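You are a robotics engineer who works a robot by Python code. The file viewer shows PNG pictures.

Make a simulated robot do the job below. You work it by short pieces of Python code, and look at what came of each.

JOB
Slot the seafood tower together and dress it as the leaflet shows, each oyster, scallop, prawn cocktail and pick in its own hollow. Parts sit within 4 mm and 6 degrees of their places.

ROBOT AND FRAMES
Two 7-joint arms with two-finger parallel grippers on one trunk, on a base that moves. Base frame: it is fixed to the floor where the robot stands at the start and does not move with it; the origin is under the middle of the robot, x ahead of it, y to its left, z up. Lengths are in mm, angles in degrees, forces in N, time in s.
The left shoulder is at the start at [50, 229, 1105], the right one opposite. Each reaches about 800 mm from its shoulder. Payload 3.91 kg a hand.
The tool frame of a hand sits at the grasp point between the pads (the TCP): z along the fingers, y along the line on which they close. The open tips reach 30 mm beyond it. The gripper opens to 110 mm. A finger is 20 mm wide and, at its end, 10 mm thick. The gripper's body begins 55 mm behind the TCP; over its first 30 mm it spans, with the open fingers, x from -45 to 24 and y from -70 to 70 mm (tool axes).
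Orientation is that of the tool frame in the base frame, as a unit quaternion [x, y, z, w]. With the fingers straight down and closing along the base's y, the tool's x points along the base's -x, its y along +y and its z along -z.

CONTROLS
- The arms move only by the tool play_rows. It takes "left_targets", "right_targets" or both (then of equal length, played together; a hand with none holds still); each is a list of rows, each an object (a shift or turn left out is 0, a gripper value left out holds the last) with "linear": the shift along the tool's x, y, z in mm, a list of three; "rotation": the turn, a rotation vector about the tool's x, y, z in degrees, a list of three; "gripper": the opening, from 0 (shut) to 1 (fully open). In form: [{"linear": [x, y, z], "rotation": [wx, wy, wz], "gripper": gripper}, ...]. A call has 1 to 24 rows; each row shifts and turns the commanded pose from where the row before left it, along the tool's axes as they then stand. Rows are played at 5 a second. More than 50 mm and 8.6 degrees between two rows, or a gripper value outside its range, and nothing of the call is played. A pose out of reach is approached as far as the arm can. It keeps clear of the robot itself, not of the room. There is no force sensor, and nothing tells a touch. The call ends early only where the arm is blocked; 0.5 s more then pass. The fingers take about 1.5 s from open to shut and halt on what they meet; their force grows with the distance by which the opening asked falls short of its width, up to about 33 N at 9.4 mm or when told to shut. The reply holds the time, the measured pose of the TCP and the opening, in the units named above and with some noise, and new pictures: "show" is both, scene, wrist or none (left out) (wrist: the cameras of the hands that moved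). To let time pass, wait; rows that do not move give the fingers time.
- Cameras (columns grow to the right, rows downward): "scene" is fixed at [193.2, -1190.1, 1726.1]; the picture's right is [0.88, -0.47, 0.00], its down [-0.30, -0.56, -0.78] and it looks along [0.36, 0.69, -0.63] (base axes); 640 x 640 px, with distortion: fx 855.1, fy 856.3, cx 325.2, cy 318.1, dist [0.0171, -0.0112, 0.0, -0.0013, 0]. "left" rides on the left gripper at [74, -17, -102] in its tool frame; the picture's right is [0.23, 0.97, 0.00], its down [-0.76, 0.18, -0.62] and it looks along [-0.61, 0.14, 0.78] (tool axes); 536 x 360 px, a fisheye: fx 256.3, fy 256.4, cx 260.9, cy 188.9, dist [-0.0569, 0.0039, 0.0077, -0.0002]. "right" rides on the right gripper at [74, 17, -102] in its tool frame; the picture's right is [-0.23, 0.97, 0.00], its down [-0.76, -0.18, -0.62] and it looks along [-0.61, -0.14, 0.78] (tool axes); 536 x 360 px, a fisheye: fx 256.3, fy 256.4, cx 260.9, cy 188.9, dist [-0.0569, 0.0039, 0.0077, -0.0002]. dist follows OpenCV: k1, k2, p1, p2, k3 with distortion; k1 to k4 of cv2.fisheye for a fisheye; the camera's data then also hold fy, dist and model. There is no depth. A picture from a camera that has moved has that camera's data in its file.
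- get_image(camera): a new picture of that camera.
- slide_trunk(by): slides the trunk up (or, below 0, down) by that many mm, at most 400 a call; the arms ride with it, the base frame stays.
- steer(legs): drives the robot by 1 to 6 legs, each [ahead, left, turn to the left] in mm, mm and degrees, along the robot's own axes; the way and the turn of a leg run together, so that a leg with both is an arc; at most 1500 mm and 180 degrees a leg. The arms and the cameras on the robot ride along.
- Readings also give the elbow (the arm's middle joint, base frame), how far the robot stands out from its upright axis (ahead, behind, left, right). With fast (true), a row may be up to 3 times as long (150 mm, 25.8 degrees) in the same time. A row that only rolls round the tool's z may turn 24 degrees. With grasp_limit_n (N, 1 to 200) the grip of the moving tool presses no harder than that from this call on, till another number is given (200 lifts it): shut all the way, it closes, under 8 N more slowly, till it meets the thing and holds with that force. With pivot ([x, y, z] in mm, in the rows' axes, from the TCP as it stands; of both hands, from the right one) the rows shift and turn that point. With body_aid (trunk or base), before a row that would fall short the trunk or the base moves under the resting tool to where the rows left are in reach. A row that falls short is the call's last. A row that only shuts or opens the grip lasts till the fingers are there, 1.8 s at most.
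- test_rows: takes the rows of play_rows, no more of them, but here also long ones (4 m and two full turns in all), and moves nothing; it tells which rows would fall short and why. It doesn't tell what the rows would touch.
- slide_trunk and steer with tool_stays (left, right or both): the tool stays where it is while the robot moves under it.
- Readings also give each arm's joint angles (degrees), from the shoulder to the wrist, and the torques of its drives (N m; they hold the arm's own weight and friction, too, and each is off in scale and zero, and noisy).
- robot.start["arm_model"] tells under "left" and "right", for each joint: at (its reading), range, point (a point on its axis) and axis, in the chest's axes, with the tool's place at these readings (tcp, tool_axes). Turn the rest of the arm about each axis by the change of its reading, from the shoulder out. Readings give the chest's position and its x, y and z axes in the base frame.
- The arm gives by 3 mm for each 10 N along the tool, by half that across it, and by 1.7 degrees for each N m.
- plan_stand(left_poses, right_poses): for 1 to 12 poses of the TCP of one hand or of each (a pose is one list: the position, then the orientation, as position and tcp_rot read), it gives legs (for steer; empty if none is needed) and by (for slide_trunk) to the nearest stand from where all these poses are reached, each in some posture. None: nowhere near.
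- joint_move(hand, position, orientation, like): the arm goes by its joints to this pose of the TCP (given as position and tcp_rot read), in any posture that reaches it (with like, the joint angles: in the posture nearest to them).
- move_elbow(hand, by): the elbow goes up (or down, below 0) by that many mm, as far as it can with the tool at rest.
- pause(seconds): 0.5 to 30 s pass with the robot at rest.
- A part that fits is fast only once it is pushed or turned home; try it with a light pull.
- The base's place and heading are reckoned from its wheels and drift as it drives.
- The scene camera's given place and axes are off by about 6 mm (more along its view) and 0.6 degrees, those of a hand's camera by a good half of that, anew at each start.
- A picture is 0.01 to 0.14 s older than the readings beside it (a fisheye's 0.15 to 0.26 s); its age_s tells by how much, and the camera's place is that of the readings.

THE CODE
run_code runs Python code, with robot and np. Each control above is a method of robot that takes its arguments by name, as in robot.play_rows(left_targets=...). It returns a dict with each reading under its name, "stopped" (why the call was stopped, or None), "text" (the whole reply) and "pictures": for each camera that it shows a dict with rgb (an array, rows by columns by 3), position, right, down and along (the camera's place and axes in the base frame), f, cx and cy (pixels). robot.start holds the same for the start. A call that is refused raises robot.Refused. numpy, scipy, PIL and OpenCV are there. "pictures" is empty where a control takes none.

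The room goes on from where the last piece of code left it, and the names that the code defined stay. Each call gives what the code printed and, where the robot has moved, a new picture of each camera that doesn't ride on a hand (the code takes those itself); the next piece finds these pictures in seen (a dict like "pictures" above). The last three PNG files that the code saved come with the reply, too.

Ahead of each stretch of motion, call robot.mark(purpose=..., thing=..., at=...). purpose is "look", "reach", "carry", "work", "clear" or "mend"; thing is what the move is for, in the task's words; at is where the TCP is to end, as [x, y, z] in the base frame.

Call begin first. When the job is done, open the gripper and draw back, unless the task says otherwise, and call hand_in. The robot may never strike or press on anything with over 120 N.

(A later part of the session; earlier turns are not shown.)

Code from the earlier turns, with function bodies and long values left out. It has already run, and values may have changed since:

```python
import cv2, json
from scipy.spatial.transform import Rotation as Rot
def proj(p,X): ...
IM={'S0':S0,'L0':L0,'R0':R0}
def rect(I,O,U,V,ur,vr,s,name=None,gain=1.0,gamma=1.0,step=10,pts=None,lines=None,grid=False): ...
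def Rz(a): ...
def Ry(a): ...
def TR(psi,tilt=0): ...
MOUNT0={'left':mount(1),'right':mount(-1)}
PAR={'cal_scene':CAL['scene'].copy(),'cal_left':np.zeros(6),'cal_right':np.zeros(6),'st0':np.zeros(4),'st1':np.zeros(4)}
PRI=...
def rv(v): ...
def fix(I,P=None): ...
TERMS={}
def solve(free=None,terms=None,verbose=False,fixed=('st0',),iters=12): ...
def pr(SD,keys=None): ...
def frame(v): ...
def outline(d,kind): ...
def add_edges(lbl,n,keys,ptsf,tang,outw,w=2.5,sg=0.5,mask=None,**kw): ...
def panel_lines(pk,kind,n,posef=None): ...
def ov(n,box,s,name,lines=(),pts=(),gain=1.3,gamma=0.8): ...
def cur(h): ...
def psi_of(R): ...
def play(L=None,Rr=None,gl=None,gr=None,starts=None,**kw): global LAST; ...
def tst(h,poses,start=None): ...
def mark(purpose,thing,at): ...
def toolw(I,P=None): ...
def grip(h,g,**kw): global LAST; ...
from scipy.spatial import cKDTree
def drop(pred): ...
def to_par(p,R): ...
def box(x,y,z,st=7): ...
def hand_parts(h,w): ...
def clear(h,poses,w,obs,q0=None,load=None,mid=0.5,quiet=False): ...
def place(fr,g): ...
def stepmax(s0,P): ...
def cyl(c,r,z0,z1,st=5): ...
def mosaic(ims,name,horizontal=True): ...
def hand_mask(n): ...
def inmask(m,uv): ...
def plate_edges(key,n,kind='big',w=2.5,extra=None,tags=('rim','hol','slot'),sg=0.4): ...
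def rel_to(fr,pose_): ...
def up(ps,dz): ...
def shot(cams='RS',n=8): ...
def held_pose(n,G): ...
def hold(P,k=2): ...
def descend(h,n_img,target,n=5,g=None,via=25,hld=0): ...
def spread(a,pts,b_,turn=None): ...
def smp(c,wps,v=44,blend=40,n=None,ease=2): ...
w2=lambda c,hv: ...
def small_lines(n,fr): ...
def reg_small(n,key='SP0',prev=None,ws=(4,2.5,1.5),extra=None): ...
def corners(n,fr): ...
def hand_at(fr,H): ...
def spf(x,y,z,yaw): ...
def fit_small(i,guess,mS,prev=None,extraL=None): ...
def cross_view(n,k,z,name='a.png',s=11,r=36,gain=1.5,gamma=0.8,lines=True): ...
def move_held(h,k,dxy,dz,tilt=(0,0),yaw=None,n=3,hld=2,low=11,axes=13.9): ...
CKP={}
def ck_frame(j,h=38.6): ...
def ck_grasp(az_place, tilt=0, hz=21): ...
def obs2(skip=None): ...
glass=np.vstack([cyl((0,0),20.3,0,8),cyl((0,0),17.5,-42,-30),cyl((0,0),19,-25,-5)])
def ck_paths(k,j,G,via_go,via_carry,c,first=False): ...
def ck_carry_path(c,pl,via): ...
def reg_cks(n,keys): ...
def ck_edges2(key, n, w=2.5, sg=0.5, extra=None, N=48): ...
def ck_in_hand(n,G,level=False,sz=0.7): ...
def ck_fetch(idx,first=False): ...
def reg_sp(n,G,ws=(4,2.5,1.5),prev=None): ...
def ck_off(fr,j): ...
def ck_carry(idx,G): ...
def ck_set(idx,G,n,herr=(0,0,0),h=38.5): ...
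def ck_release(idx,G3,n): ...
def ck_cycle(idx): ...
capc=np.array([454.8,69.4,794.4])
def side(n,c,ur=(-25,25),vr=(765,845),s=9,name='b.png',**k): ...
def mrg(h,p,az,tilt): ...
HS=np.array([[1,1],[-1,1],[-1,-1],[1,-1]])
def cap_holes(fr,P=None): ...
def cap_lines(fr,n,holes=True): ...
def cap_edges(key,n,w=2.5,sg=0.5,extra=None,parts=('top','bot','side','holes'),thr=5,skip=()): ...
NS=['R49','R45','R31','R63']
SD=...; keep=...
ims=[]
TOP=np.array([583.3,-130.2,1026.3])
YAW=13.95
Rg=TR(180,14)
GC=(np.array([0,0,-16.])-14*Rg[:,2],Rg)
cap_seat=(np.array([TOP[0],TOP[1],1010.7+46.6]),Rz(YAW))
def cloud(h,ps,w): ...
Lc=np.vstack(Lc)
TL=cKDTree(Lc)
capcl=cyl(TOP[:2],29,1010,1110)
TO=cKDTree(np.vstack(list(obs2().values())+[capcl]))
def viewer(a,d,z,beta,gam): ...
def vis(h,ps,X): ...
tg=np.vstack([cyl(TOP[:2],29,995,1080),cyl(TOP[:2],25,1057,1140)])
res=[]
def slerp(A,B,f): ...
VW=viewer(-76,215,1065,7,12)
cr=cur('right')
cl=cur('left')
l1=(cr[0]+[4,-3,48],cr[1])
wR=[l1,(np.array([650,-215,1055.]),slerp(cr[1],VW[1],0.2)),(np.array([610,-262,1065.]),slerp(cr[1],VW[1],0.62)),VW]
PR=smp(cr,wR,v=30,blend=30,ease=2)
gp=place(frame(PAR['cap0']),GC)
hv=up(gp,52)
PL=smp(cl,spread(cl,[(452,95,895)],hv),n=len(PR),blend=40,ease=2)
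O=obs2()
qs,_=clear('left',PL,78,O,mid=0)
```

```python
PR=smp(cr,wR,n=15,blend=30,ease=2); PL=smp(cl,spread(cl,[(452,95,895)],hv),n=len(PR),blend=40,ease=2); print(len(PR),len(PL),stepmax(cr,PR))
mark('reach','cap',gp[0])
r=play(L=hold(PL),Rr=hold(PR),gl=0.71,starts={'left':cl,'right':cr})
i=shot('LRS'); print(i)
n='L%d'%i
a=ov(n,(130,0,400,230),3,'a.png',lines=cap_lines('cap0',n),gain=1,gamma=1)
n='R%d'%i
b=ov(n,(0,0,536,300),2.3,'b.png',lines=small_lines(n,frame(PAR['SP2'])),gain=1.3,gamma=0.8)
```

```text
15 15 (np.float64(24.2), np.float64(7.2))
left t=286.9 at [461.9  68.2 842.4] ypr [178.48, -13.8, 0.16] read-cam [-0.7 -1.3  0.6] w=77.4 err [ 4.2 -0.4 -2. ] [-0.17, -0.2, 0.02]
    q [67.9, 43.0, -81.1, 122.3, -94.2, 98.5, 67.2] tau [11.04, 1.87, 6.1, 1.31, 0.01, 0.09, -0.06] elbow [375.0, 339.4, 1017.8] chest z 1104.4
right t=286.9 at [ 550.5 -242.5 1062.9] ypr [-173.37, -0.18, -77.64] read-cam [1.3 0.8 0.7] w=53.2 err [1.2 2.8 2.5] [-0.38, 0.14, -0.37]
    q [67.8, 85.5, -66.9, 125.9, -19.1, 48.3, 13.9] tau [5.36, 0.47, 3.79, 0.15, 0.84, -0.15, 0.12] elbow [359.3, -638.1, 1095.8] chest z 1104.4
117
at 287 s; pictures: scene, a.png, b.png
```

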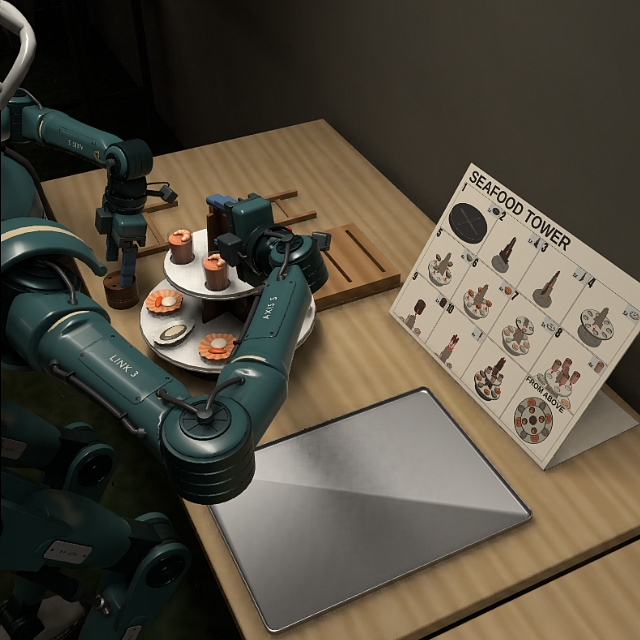

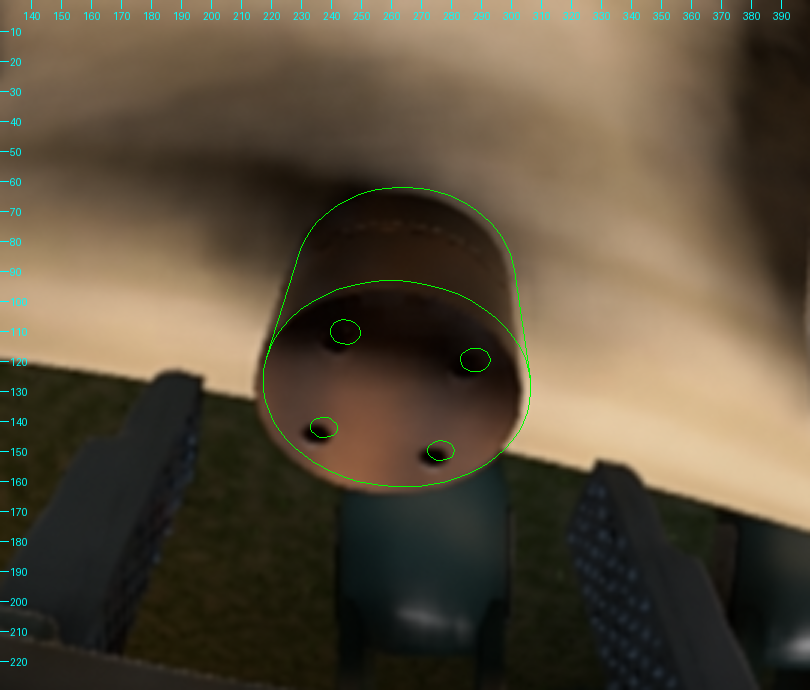

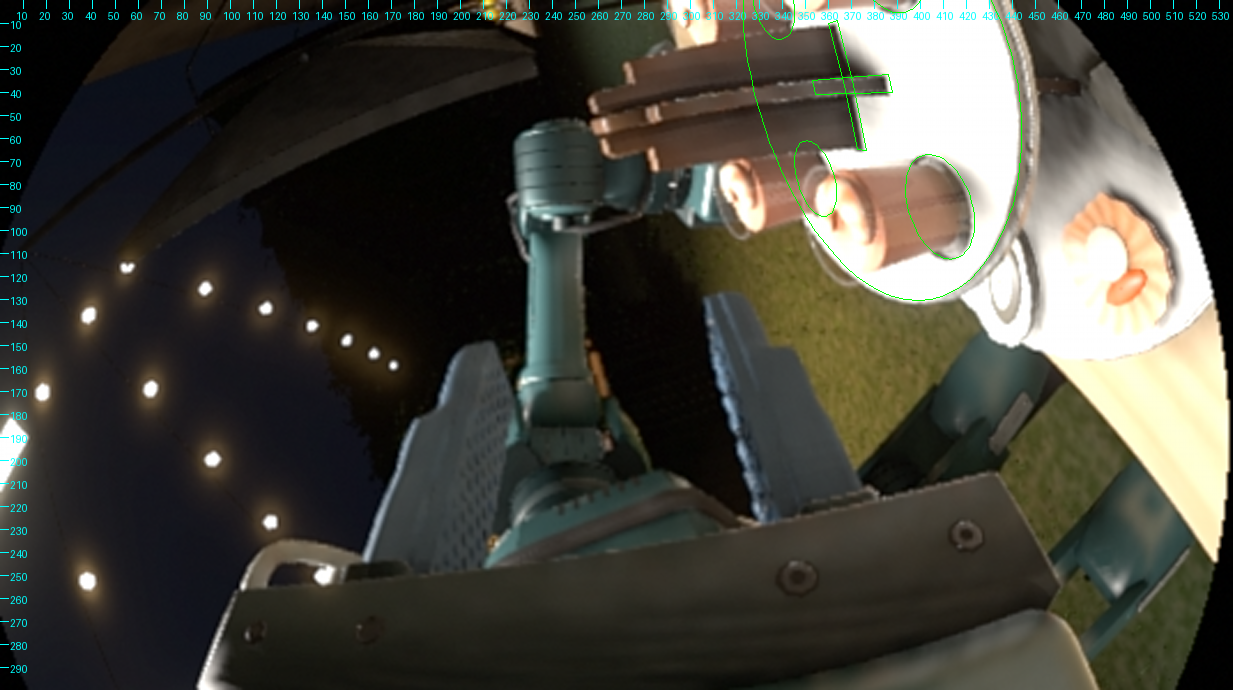

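```python
n='L117'; PRI['dp_'+n]=(np.zeros(6),np.array([3,3,2,.15,.15,.15]))
for rep in range(4):
    c_=cap_edges('cap0',n,w=(4,3,2,1.5)[rep],thr=2,parts=('top','side') if rep<1 else ('top','bot','side','holes')); SD=solve(free=['dp_'+n],verbose=rep==3)
print(c_); pr(SD)
PRI['cap0']=(PAR['cap0'].copy(),np.array([.01,.01,.01,.01,.01,3])); SD=solve(free=['dp_'+n,'cap0']); pr(SD)
drop(lambda l:l[0]=='edge' and l[2]==n)
a=ov(n,(190,40,330,180),7,'a.png',lines=cap_lines('cap0',n),gain=2,gamma=0.7)
```

```text
{'top': 47, 'bot': 20, 'side': 24, 'holes': 29}
dp_L117 [1.71, -1.65, -1.01, -0.03, 0.21, -0.1] +- [0.17, 0.13, 0.18, 0.11, 0.11, 0.14]
dp_L117 [1.72, -1.68, -1.01, 0.0, 0.22, -0.0] +- [0.17, 0.13, 0.18, 0.11, 0.11, 0.15]
cap0 [454.3, 68.7, 794.8, -0.0, -0.0, -0.86] +- [0.01, 0.01, 0.01, 0.01, 0.01, 0.35]
at 287 s; pictures: a.png
```

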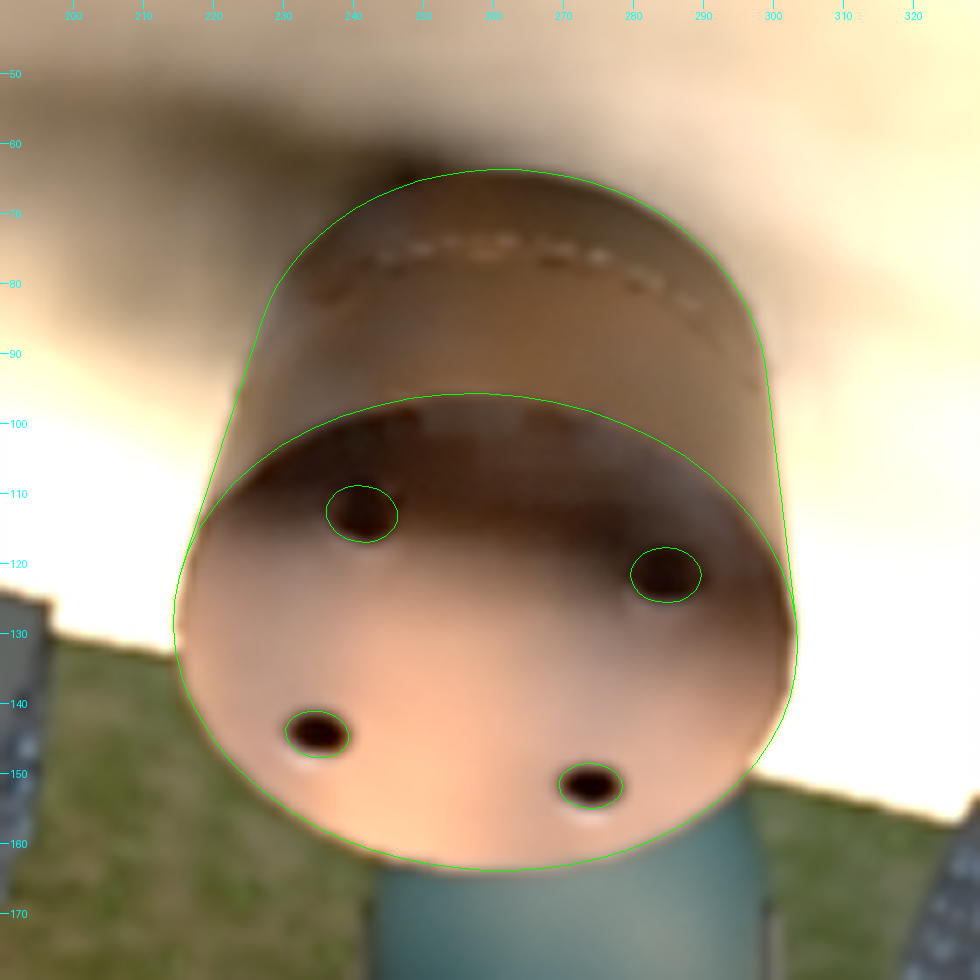

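```python
gp=place(frame(PAR['cap0']),GC); gp=(gp[0]+[1.5,0,0],gp[1])
r=descend('left','L117',gp,n=4,via=32)
if not r['stopped']:
    grip('left',0,grasp_limit_n=14); i=shot('L'); n='L%d'%i; PAR['dp_'+n]=PAR['dp_L117'].copy()
    ov(n,(150,50,380,250),5,'a.png',lines=cap_lines('cap0',n),gain=1.6,gamma=0.75)
```

```text
left t=288.2 at [457.   70.9 796.5] ypr [178.84, -13.83, 0.13] read-cam [-0.5 -1.4  1.4] w=77.4 err [-1.6  0.1  2.6] [-0.18, 0.23, -0.33]
    q [63.0, 43.4, -84.6, 120.2, -100.9, 94.0, 65.2] tau [11.01, 1.58, 5.96, 1.88, 0.07, 0.21, -0.02] elbow [363.8, 338.1, 997.2] chest z 1104.4
left t=289.7 at [455.3  70.9 796. ] ypr [179.3, -13.82, 0.16] read-cam [ 1.1 -1.6  1.8] w=57.9
    q [62.9, 43.4, -84.5, 120.2, -100.9, 94.0, 65.6] tau [11.12, 1.24, 5.72, 1.59, 0.04, 0.24, -0.03] elbow [363.8, 338.1, 997.2] chest z 1104.4
at 290 s; pictures: scene, a.png
```

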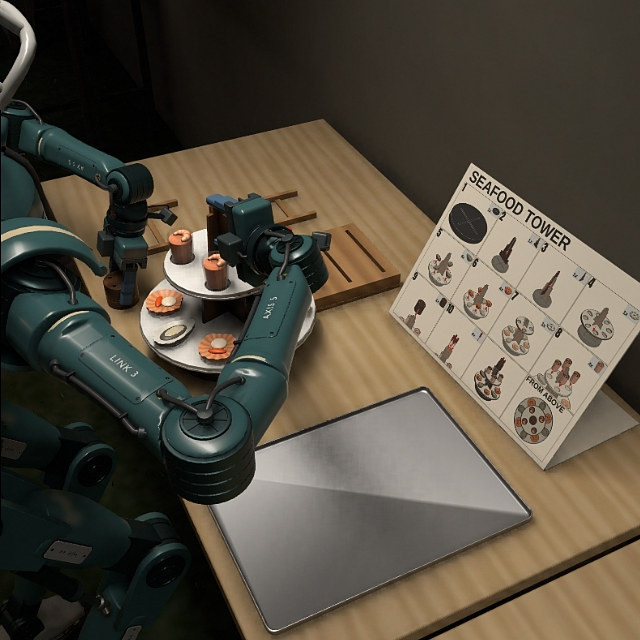

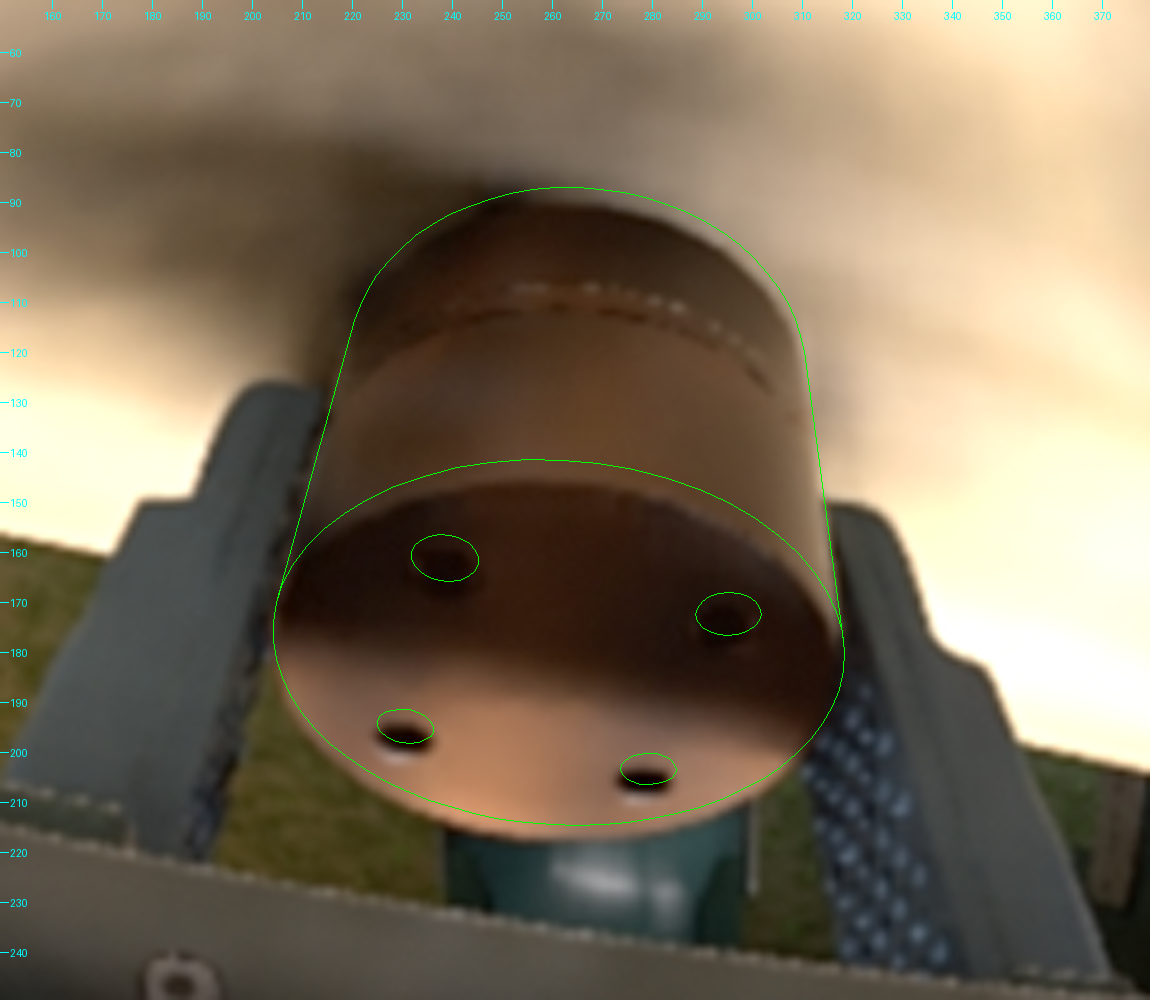

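```python
def cap_in_hand(n,G,level=False,sp=3,st=.2,ws=(5,3,2,1.5),thr=2):
    p,R=toolw(IM[n]); Rs=R@G[1].T; k='CP'+n; PAR[k]=to_par(p-Rs@G[0],Rs)
    if level: PAR[k][3:5]=0
    PRI[k]=(PAR[k].copy(),np.array([sp,sp,sp,st,st,2]))
    for rep,w in enumerate(ws): c_=cap_edges(k,n,w=w,thr=thr,parts=('top','bot','side') if w>2.5 else ('top','bot','side','holes')); SD=solve(free=[k],verbose=rep==len(ws)-1)
    res=np.concatenate([f(PAR) for l,(ks,f) in TERMS.items() if k in ks]); drop(lambda l:k in TERMS[l][0])
    print(n,c_,'rms %.2f'%(0.5*np.sqrt((res**2).mean())),'cap',PAR[k].round(2).tolist(),'moved',(PAR[k]-PRI[k][0]).round(2).tolist(),'sd',SD[k].round(2).tolist()); return rel_to(frame(PAR[k]),(p,R)),k
n='L118'; GC1,k=cap_in_hand(n,rel_to(frame(PAR['cap0']),toolw(IM[n])),level=True,st=.3)
print('G',GC1[0].round(2).tolist(),psi_of(GC1[1]))
a=ov(n,(190,70,330,230),5,'a.png',lines=cap_lines(k,n),gain=2,gamma=0.7)
U=Rz(YAW)[:,0]; V=Rz(YAW)[:,1]
print(fix(IM['R117'])['position'],Rz(YAW).T@(fix(IM['R117'])['position']-TOP))
o=outline(PAR['pdim'],'bot'); o=o+[0,1026.3-269.52]
rect(IM['R117'],[TOP[0],TOP[1],0]-V*2.9,U,[0,0,1],(-40,40),(970,1045),13,'b.png',gain=1.6,gamma=0.8,step=5,lines=[o.tolist()])
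c=cur('left'); pl=place(cap_seat,GC1); hv=up(pl,15.6+7); l=up(c,70)
PC=smp(c,[l]+spread(l,[(490,15,1010),(545,-70,1105)],up(hv,22))+[hv],v=36,blend=45,ease=3); print(len(PC))
capcloud=cyl((0,0),29,-46.6,0); O=obs2(); O['rh']=cloud('right',cur('right'),53)
qs,_=clear('left',PC,58,O,mid=0,load=(capcloud-GC1[0])@GC1[1]); print(tst('left',PC+[pl],c))
```

```text
L118 {'top': 29, 'bot': 19, 'side': 5, 'holes': 20} rms 0.44 cap [452.44, 68.54, 795.33, 0.13, -0.04, -1.66] moved [-1.86, -0.16, 0.53, 0.13, -0.04, -0.81] sd [0.14, 0.09, 0.13, 0.16, 0.12, 0.37]
G [3.38, 0.28, -0.8] [-179.1  -14.3    0.4]
[ 636.5 -335.3 1067.4] [   2.1 -211.9   41.1]
16
left clearances {('fing', 'big'): (43, 0), ('body', 'big'): (38, 0), ('body', 'small'): (57, 3), ('body', 'p2'): (47, 0), ('body', 'p3'): (48, 0), ('load', 'big'): (58, 3), ('body', 'c1'): (56, 5), ('fing', 'c1'): (48, 8), ('load', 'c1'): (47, 8), ('fing', 'tower'): (27, 15), ('load', 'tower'): (17, 15), ('fing', 'rh'): (42, 14), ('load', 'rh'): (51, 14), ('body', 'rh'): (56, 15)} lowest z 773 min joint margin 2 end q [101.  -1. -74.  71. -70. 110.  84.]
every row is in reach
at 290 s; pictures: scene, a.png, b.png
```

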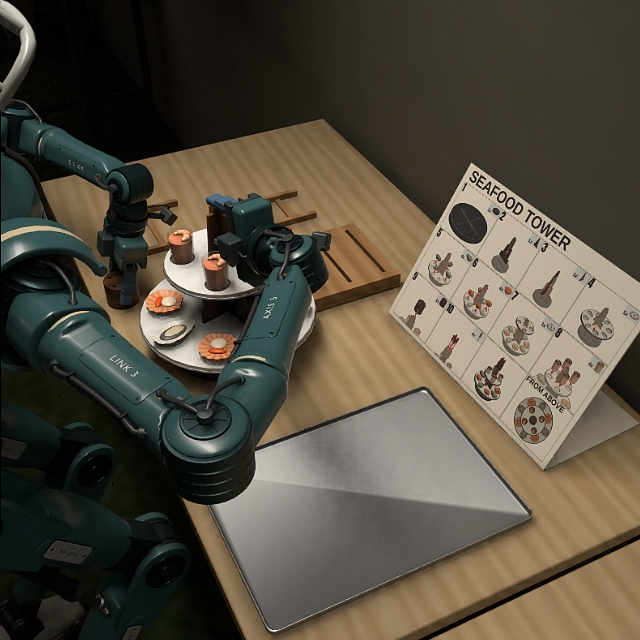

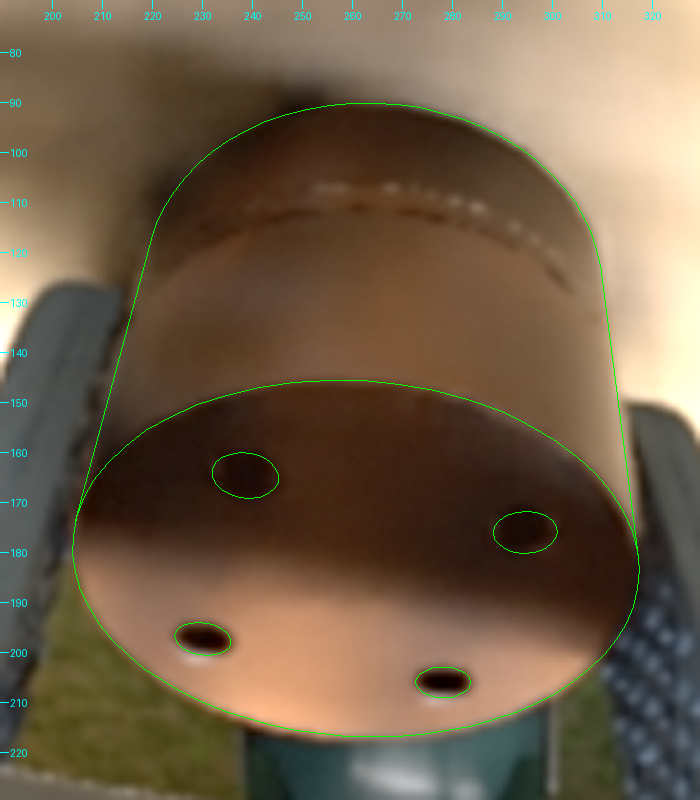

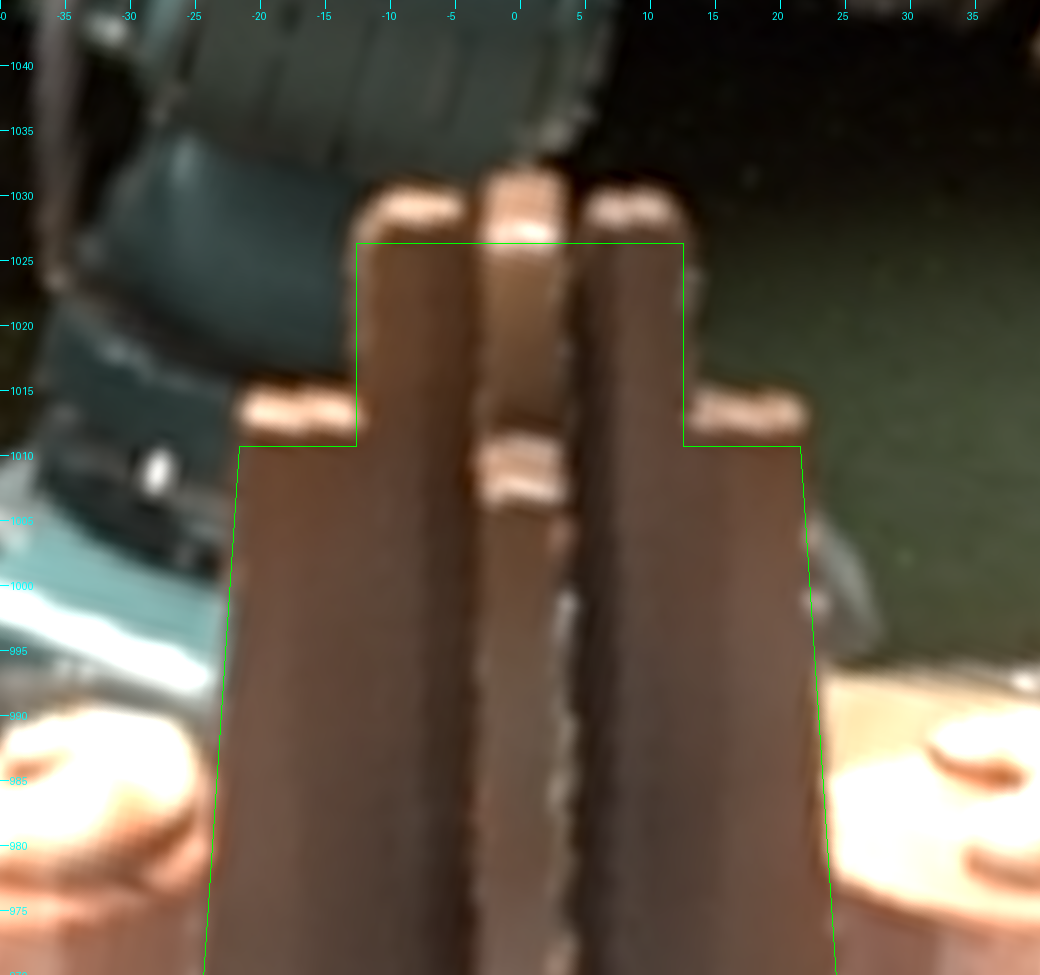

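```python
c=cur('left'); pl=place(cap_seat,GC1); hv=up(pl,15.6+7); l=up(c,70)
PC=smp(c,[l]+spread(l,[(495,5,1010),(550,-75,1088)],up(hv,12))+[hv],v=36,blend=40,ease=3)
qs,_=clear('left',PC,58,O,mid=0,load=(capcloud-GC1[0])@GC1[1]); print([ (p[0]-pl[0]).round().tolist() for p in PC[-7:]])
mark('carry','cap',pl[0]); r=play(L=hold(PC,3),starts={'left':c})
i=shot('LRS',12); n='L%d'%i; GC2,k=cap_in_hand(n,GC1,sp=1,st=.5); print('G',GC2[0].round(2).tolist(),psi_of(GC2[1]))
TW=lambda n:panel_lines('pAu','top',n)+panel_lines('pCf','bot',n)
ov(n,(170,20,350,230),5,'a.png',lines=cap_lines(k,n),gain=1.5,gamma=0.75)
rect(IM['R%d'%i],[TOP[0],TOP[1],0],U,[0,0,1],(-45,45),(990,1095),10,'b.png',gain=1.6,gamma=0.8,step=5)
```

```text
left clearances {('fing', 'big'): (43, 0), ('body', 'big'): (38, 0), ('body', 'small'): (54, 4), ('body', 'p2'): (47, 0), ('body', 'p3'): (48, 0), ('load', 'big'): (58, 3), ('body', 'c1'): (51, 5), ('fing', 'small'): (56, 6), ('fing', 'c1'): (40, 8), ('load', 'small'): (54, 7), ('load', 'c1'): (34, 9), ('fing', 'tower'): (27, 15), ('load', 'tower'): (17, 12), ('fing', 'rh'): (43, 14), ('load', 'rh'): (52, 15), ('body', 'rh'): (56, 15)} lowest z 773 min joint margin 2 end q [ 99.  -1. -72.  71. -71. 111.  85.]
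[[-69.0, 101.0, -14.0], [-54.0, 79.0, 7.0], [-39.0, 58.0, 26.0], [-21.0, 32.0, 33.0], [-8.0, 11.0, 33.0], [-2.0, 3.0, 27.0], [-0.0, -0.0, 23.0]]
left t=293.6 at [ 586.8 -129.7 1078.2] ypr [-165.44, -14.38, 0.09] read-cam [-1.5 -1.5 -0.3] w=57.9 err [ 0.3 -0.6 -0.9] [0.23, 0.19, -0.32]
    q [107.5, 0.0, -84.9, 71.3, -60.4, 102.7, 80.8] tau [15.36, 3.02, 6.8, -1.73, 0.12, 0.18, -0.06] elbow [480.4, 138.8, 1203.0] chest z 1109.5
L119 {'top': 30, 'bot': 24, 'side': 5, 'holes': 29} rms 0.43 cap [583.2, -130.82, 1078.19, 0.3, 0.41, 13.96] moved [0.21, 0.21, 0.11, -0.02, 0.11, 0.38] sd [0.12, 0.08, 0.12, 0.14, 0.11, 0.27]
G [3.13, 0.1, -0.9] [-179.5  -14.2    0.3]
at 294 s; pictures: scene, a.png, b.png
```

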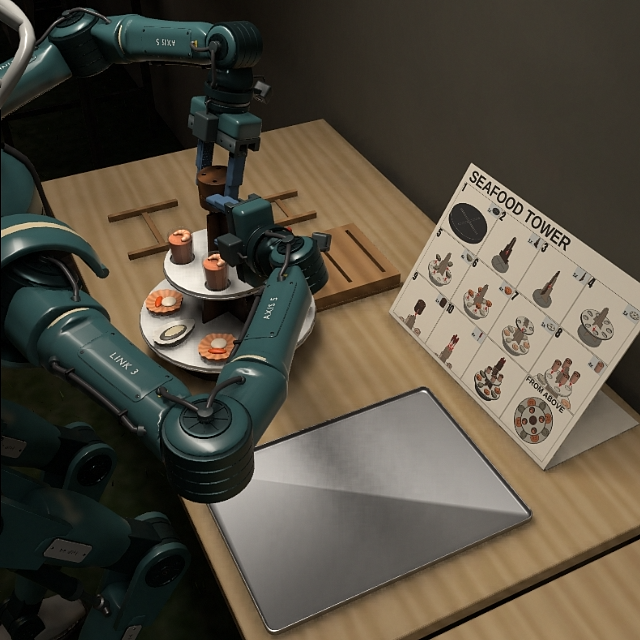

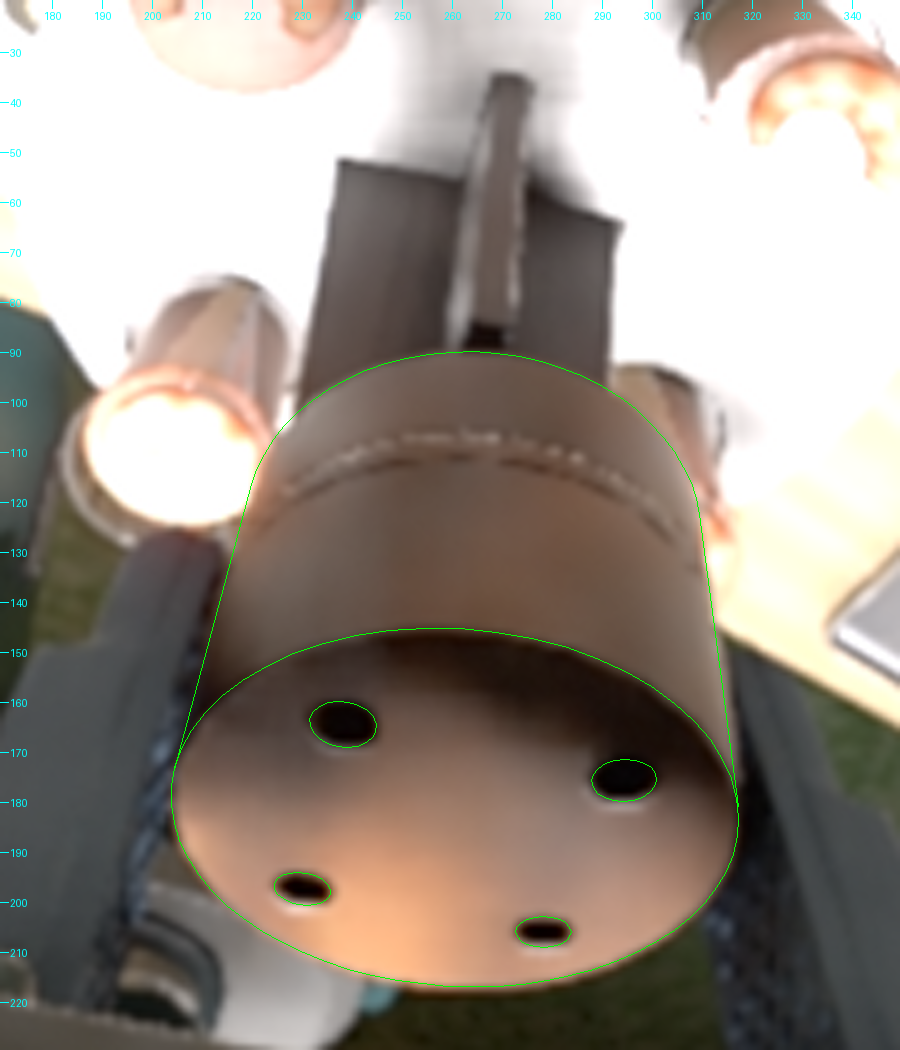

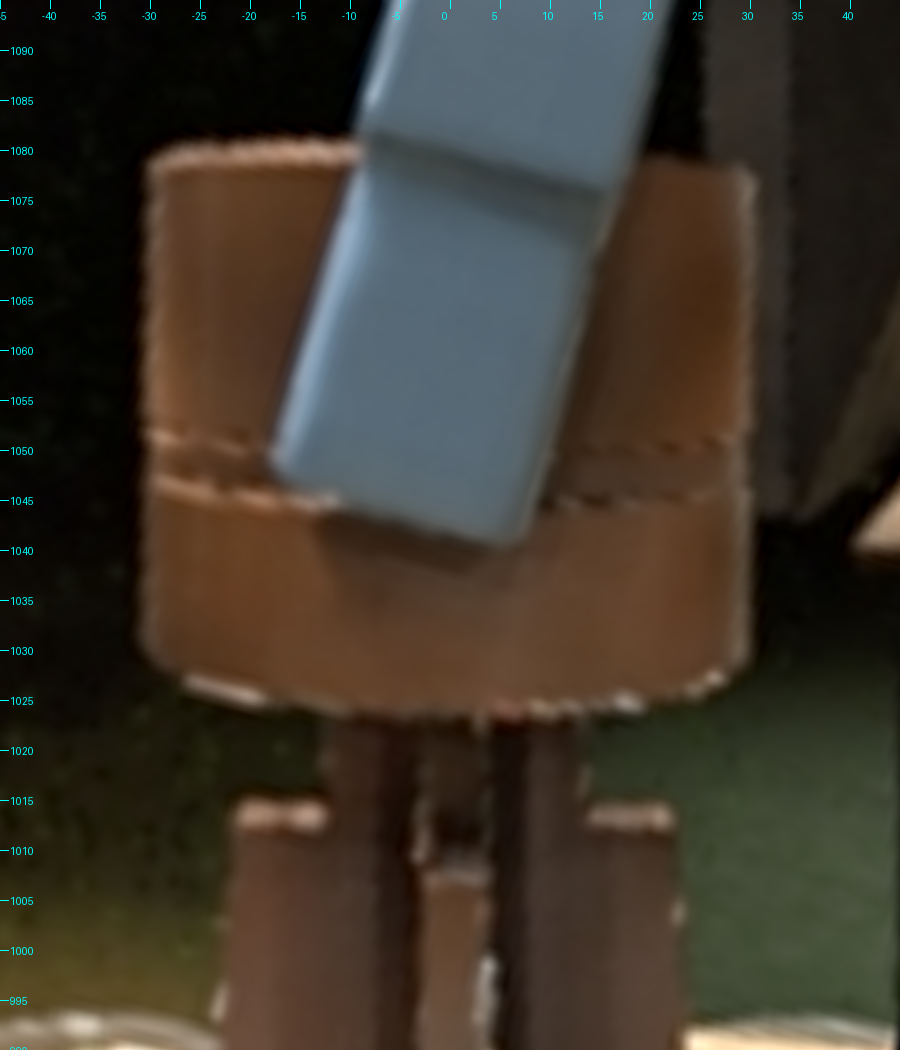

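```python
PAR['TT']=np.r_[TOP,0,0,YAW]; PAR['tdim']=np.array([12.55,21.6,28.32,2.9]); PRI['tdim']=(PAR['tdim'].copy(),np.array([.3,.3,.3,.3]))
def tower_edges(n,capfr=None,w=2,sg=0.5,thr=3,zlo=-95,extra=None):
    F=fix(IM[n]); p,R=frame(PAR['TT']); c=R.T@(F['position']-p); hm=hand_mask(n); m=np.zeros(hm.shape,np.uint8)
    if capfr is not None: cv2.fillConvexPoly(m,cv2.convexHull(proj(F,capfr[0]+capcloud@capfr[1].T).astype(np.int32)),1)
    for fr in CKP.values():
        if np.linalg.norm(fr[0][:2]-F['position'][:2])<np.linalg.norm(p[:2]-F['position'][:2]): cv2.fillConvexPoly(m,cv2.convexHull(proj(F,fr[0]+glass@fr[1].T).astype(np.int32)),1)
    m=cv2.dilate(m,np.ones((5,5),np.uint8))|hm; mk=lambda uv,X:~inmask(m,uv)&(True if extra is None else extra(uv,X))
    ax=int(abs(c[1])>abs(c[0])); e=np.eye(3)[ax]*np.sign(c[ax]); l=np.eye(3)[1-ax]; ez=np.eye(3)[2]   # e: toward camera, l: lateral
    zs=np.r_[np.linspace(-13,-3,5),np.linspace(-18,zlo,24)]; S_=np.repeat([-1,1],len(zs))[:,None]; zz=np.tile(zs,2)[:,None]
    hw=lambda d:np.where(zz>-15.6,d[0],d[1]+(d[2]-d[1])*(-15.6-zz)/100.1)
    def mkf(g):
        def f(P):
            p,R=frame(P['TT']); return p+g(P['tdim'])@R.T
        return f
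    T=np.tile(R[:,2],(len(zz),1)); cnt=[]
    cnt.append(add_edges('TTwide',n,['TT','tdim'],mkf(lambda d:S_*hw(d)*l+zz*ez+d[3]*e),T,(S_*l)@R.T,w=w,sg=sg,mask=mk,mode='max',thr=thr))
    cnt.append(add_edges('TTedge',n,['TT','tdim'],mkf(lambda d:S_*d[3]*l+zz*ez+hw(d)*e),T,(S_*l)@R.T,w=min(w,1.5),sg=sg*1.5,mask=mk,mode='near',thr=thr))
    return [int(x) for x in cnt]
def tw_lines(n):
    F=fix(IM[n]); p,R=frame(PAR['TT']); d=PAR['tdim']; o=np.array([(-d[2],-115.7),(-d[1],-15.6),(-d[0],-15.6),(-d[0],0),(d[0],0),(d[0],-15.6),(d[1],-15.6),(d[2],-115.7)])
    oo=np.vstack([np.linspace(o[i],o[i+1],5) for i in range(len(o)-1)])
    return [proj(F,p+np.c_[oo[:,0],0*oo[:,0]+s*d[3],oo[:,1]]@(R@Rz(a)).T) for a in (0,90) for s in (-1,1)]
def other_hand_mask(n,no):
    F=fix(IM[n]); p,R=toolw(IM[no]); w=IM[no]['width']; m=np.zeros(IM[n]['rgb'].shape[:2],np.uint8); sgn=np.sign((F['position']-p)@R[:,1])
    cv2.fillConvexPoly(m,cv2.convexHull(proj(F,p+(box((-11,11),(w/2,w/2+14),(-50,33),6)*[1,sgn,1])@R.T).astype(np.int32)),1); return cv2.dilate(m,np.ones((7,7),np.uint8))
def cap_fit(i,G,z_off=-2.6,show=True):
    nl,nr='L%d'%i,'R%d'%i; k='CW%d'%i
    PRI['dp_'+nl]=(np.zeros(6),np.array([3,3,4,.2,.2,.2])); PRI['dp_'+nr]=(np.array([0,0,z_off,0,0,0]),np.array([2,1.5,.15,.25,.25,.25])); PAR['dp_'+nr]=PRI['dp_'+nr][0].copy()
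    PAR[k]=to_par(*held_pose(nl,G)); PRI.pop(k,None)
    def tie(P):
        p,R=toolw(IM[nl],P); g=rel_to(frame(P[k]),(p,R)); return np.r_[(g[0]-G[0])/0.5,Rot.from_matrix(g[1]@G[1].T).as_rotvec(degrees=True)/0.4]
    TERMS[('tie',k,nl)]=([k,'dp_'+nl],tie)
    for rep,w in enumerate((5,3,2,1.5,1.5)):
        om=other_hand_mask(nr,nl); fr=frame(PAR[k])
        c_=[cap_edges(k,nl,w=min(w,2),thr=2),cap_edges(k,nr,w=w,thr=2,parts=('top','bot','side'),extra=lambda uv,X:~inmask(om,uv)),tower_edges(nl,fr,w=min(w,3)),tower_edges(nr,fr,w=min(w,2))]
        if rep>0: c_.append([int(x) for x in plate_edges('SP2',nl,'small',w=min(w,2.5),extra=lambda uv,X:(uv[:,1]<70)|(np.abs(uv[:,0]-262)>110),tags=('rim',),sg=1.0)])
        SD=solve(free=[k,'dp_'+nl,'dp_'+nr,'tdim'],terms=lambda l:l[2] in (nl,nr),verbose=rep==4)
    drop(lambda l:l[2] in (nl,nr)); print(c_); pr(SD)
    p,R=frame(PAR[k]); b=p-PAR['capdim'][1]*R[:,2]; d=Rz(YAW).T@(b-TOP); print('cap bottom centre from tenon top (u,v,z)',d.round(2).tolist(),'tilt',PAR[k][3:5].round(2).tolist(),'yaw',round(PAR[k][5]-YAW,2))
    if show:
        ov(nl,(190,20,340,230),5,'a.png',lines=cap_lines(k,nl)+tw_lines(nl),gain=1.5,gamma=0.75)
        ov(nr,(180,0,380,110),7,'b.png',lines=cap_lines(k,nr,False)+tw_lines(nr),gain=1.6,gamma=0.75)
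    return k,d
PAR['dp_L119'][:3]=[0,0,-3]
k,d=cap_fit(119,GC2)
```

```text
Traceback (most recent call last):
  File "code192", line 45, in <module>
    k,d=cap_fit(119,GC2)
        ~~~~~~~^^^^^^^^^
  File "code192", line 37, in cap_fit
    SD=solve(free=[k,'dp_'+nl,'dp_'+nr,'tdim'],terms=lambda l:l[2] in (nl,nr),verbose=rep==4)
  File "code20", line 52, in solve
    T=[(l,t) for l,t in TERMS.items() if terms is None or terms(l)]
                                                          ~~~~~^^^
  File "code192", line 37, in <lambda>
    SD=solve(free=[k,'dp_'+nl,'dp_'+nr,'tdim'],terms=lambda l:l[2] in (nl,nr),verbose=rep==4)
                                                              ~^^^
IndexError: tuple index out of range
at 294 s; pictures: none, as the robot has not moved
```

```python
short=[l for l in TERMS if len(l)<3]; print(len(short),short[:5])
for l in short: TERMS[l+('',)*(3-len(l))]=TERMS.pop(l)
k,d=cap_fit(119,GC2)
```

```text
8 [('lvl', 'base_c'), ('lvl', 'cap--'), ('lvl', 'bp_c'), ('lvl', 'rack_t+'), ('lvl', 'rack_b+')]
  big ('edge', 'TTwide', 'L119') [2.6]
[{'top': 30, 'bot': 24, 'side': 5, 'holes': 29}, {'top': 12, 'bot': 24, 'side': 24}, [1, 32], [51, 57], [3]]
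CW119 [582.83, -130.45, 1075.34, 0.73, 0.75, 14.07] +- [0.2, 0.33, 0.38, 0.2, 0.16, 0.3]
dp_L119 [-0.42, 0.41, -2.88, 0.33, 0.35, 0.12] +- [0.22, 0.33, 0.39, 0.16, 0.15, 0.2]
dp_R119 [-2.65, 6.9, -2.6, -0.09, -0.43, -0.03] +- [0.36, 0.46, 0.15, 0.22, 0.11, 0.19]
tdim [12.49, 21.07, 27.84, 3.18] +- [0.16, 0.14, 0.18, 0.07]
cap bottom centre from tenon top (u,v,z) [-1.13, 0.47, 2.45] tilt [0.73, 0.75] yaw 0.12
at 294 s; pictures: a.png, b.png
```

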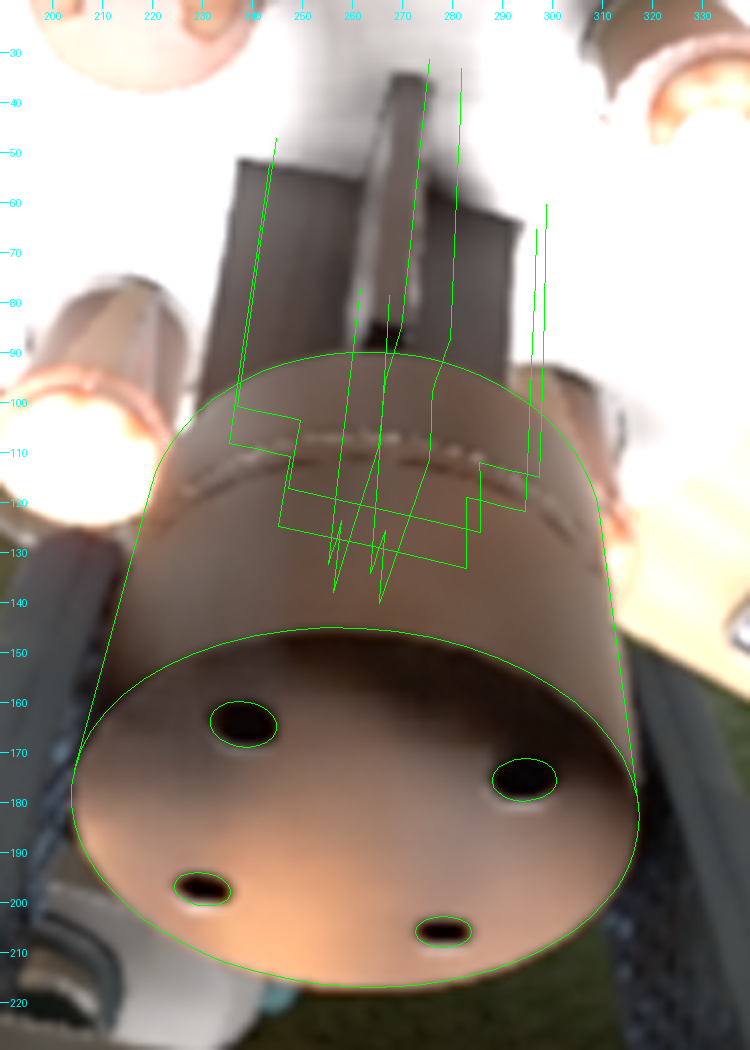

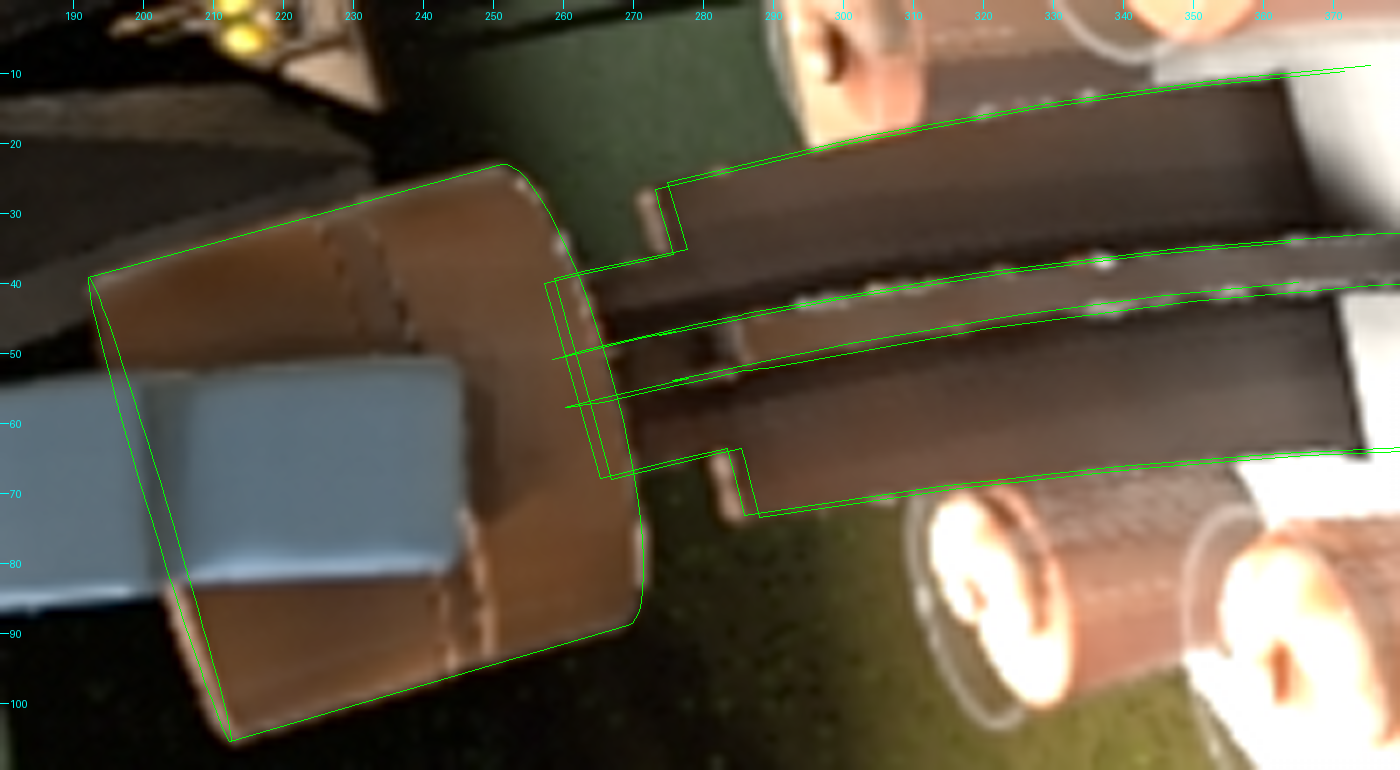

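```python
PAR['dp_L119']=np.r_[-4.6*V+[0,0,-4],0,0,0]; PAR['tdim']=PRI['tdim'][0].copy()
k,d=cap_fit(119,GC2)
```

```text
[{'top': 30, 'bot': 24, 'side': 5, 'holes': 29}, {'top': 12, 'bot': 24, 'side': 24}, [39, 43], [48, 54], [11]]
CW119 [584.27, -135.05, 1075.08, 0.28, 0.83, 14.22] +- [0.2, 0.22, 0.36, 0.17, 0.16, 0.28]
dp_L119 [1.01, -4.19, -3.15, -0.16, 0.28, 0.29] +- [0.22, 0.21, 0.37, 0.12, 0.13, 0.16]
dp_R119 [-1.76, 2.73, -2.57, -0.15, -0.23, -0.3] +- [0.38, 0.38, 0.15, 0.21, 0.11, 0.19]
tdim [12.76, 21.52, 28.27, 2.67] +- [0.18, 0.11, 0.14, 0.06]
cap bottom centre from tenon top (u,v,z) [-0.9, -4.72, 2.18] tilt [0.28, 0.83] yaw 0.27
at 294 s; pictures: a.png, b.png
```

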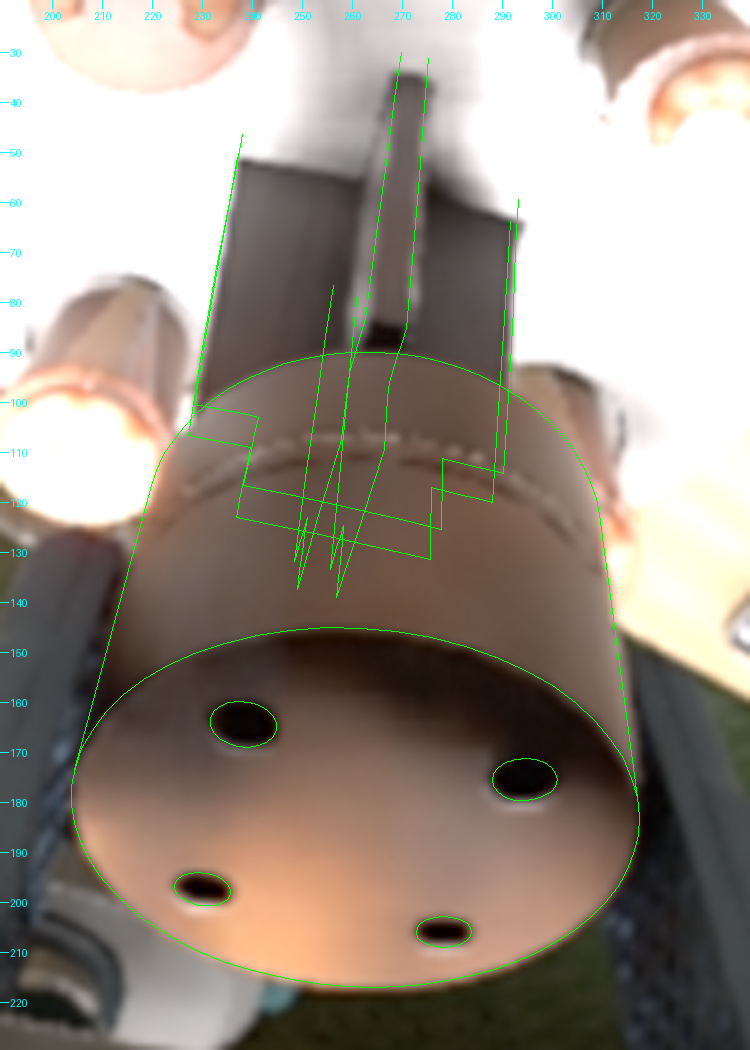

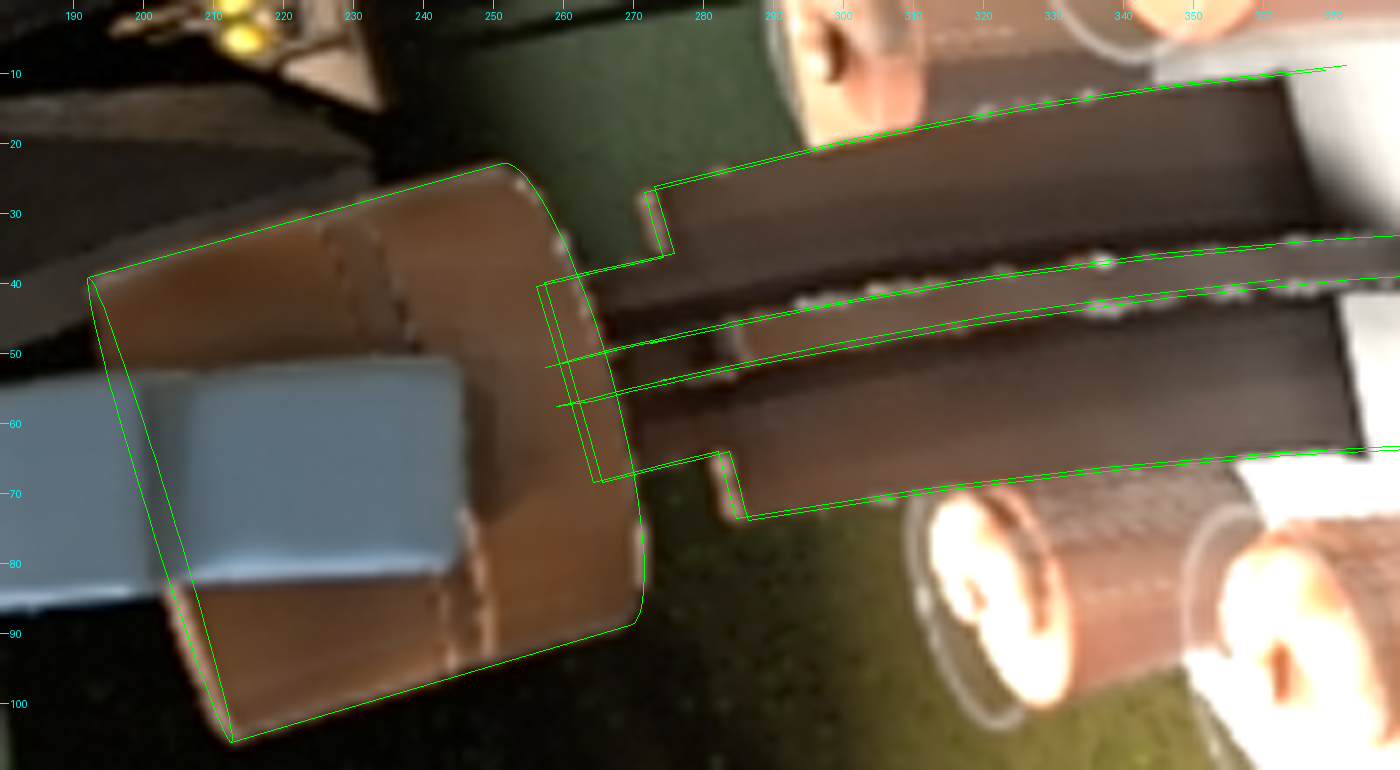

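```python
move_held('left',k,(0.8,4.5),0.3,tilt=(0,0.1),yaw=YAW,n=3,hld=3,low=46.6,axes=YAW)
i=shot('LR',12); PAR['dp_L%d'%i]=PAR['dp_L119'].copy(); k,d=cap_fit(i,GC2)
```

```text
left t=294.9 at [ 586.8 -127.  1079.6] ypr [-165.51, -13.57, 0.47] read-cam [-0.5  1.5 -1.2] w=57.9 err [ 0.9 -1.9  1.1] [-0.06, -0.11, 0.3]
    q [107.6, 1.2, -84.9, 72.8, -60.9, 102.2, 80.9] tau [14.81, 1.6, 6.68, -1.88, 0.19, 0.2, -0.07] elbow [481.6, 145.9, 1201.3] chest z 1109.5
[{'top': 30, 'bot': 24, 'side': 5, 'holes': 30}, {'top': 12, 'bot': 24, 'side': 24}, [36, 33], [56, 58], [9]]
CW120 [583.76, -130.61, 1076.42, -0.11, -0.21, 13.62] +- [0.19, 0.26, 0.37, 0.18, 0.16, 0.28]
dp_L120 [0.75, -2.46, -3.01, 0.01, 0.07, -0.41] +- [0.21, 0.25, 0.38, 0.13, 0.13, 0.17]
dp_R120 [-1.63, 2.07, -2.57, 0.04, -0.42, -0.08] +- [0.37, 0.41, 0.15, 0.21, 0.11, 0.18]
tdim [12.75, 21.46, 28.24, 3.33] +- [0.15, 0.11, 0.14, 0.07]
cap bottom centre from tenon top (u,v,z) [0.52, -0.6, 3.52] tilt [-0.11, -0.21] yaw -0.33
at 295 s; pictures: scene, a.png, b.png
```

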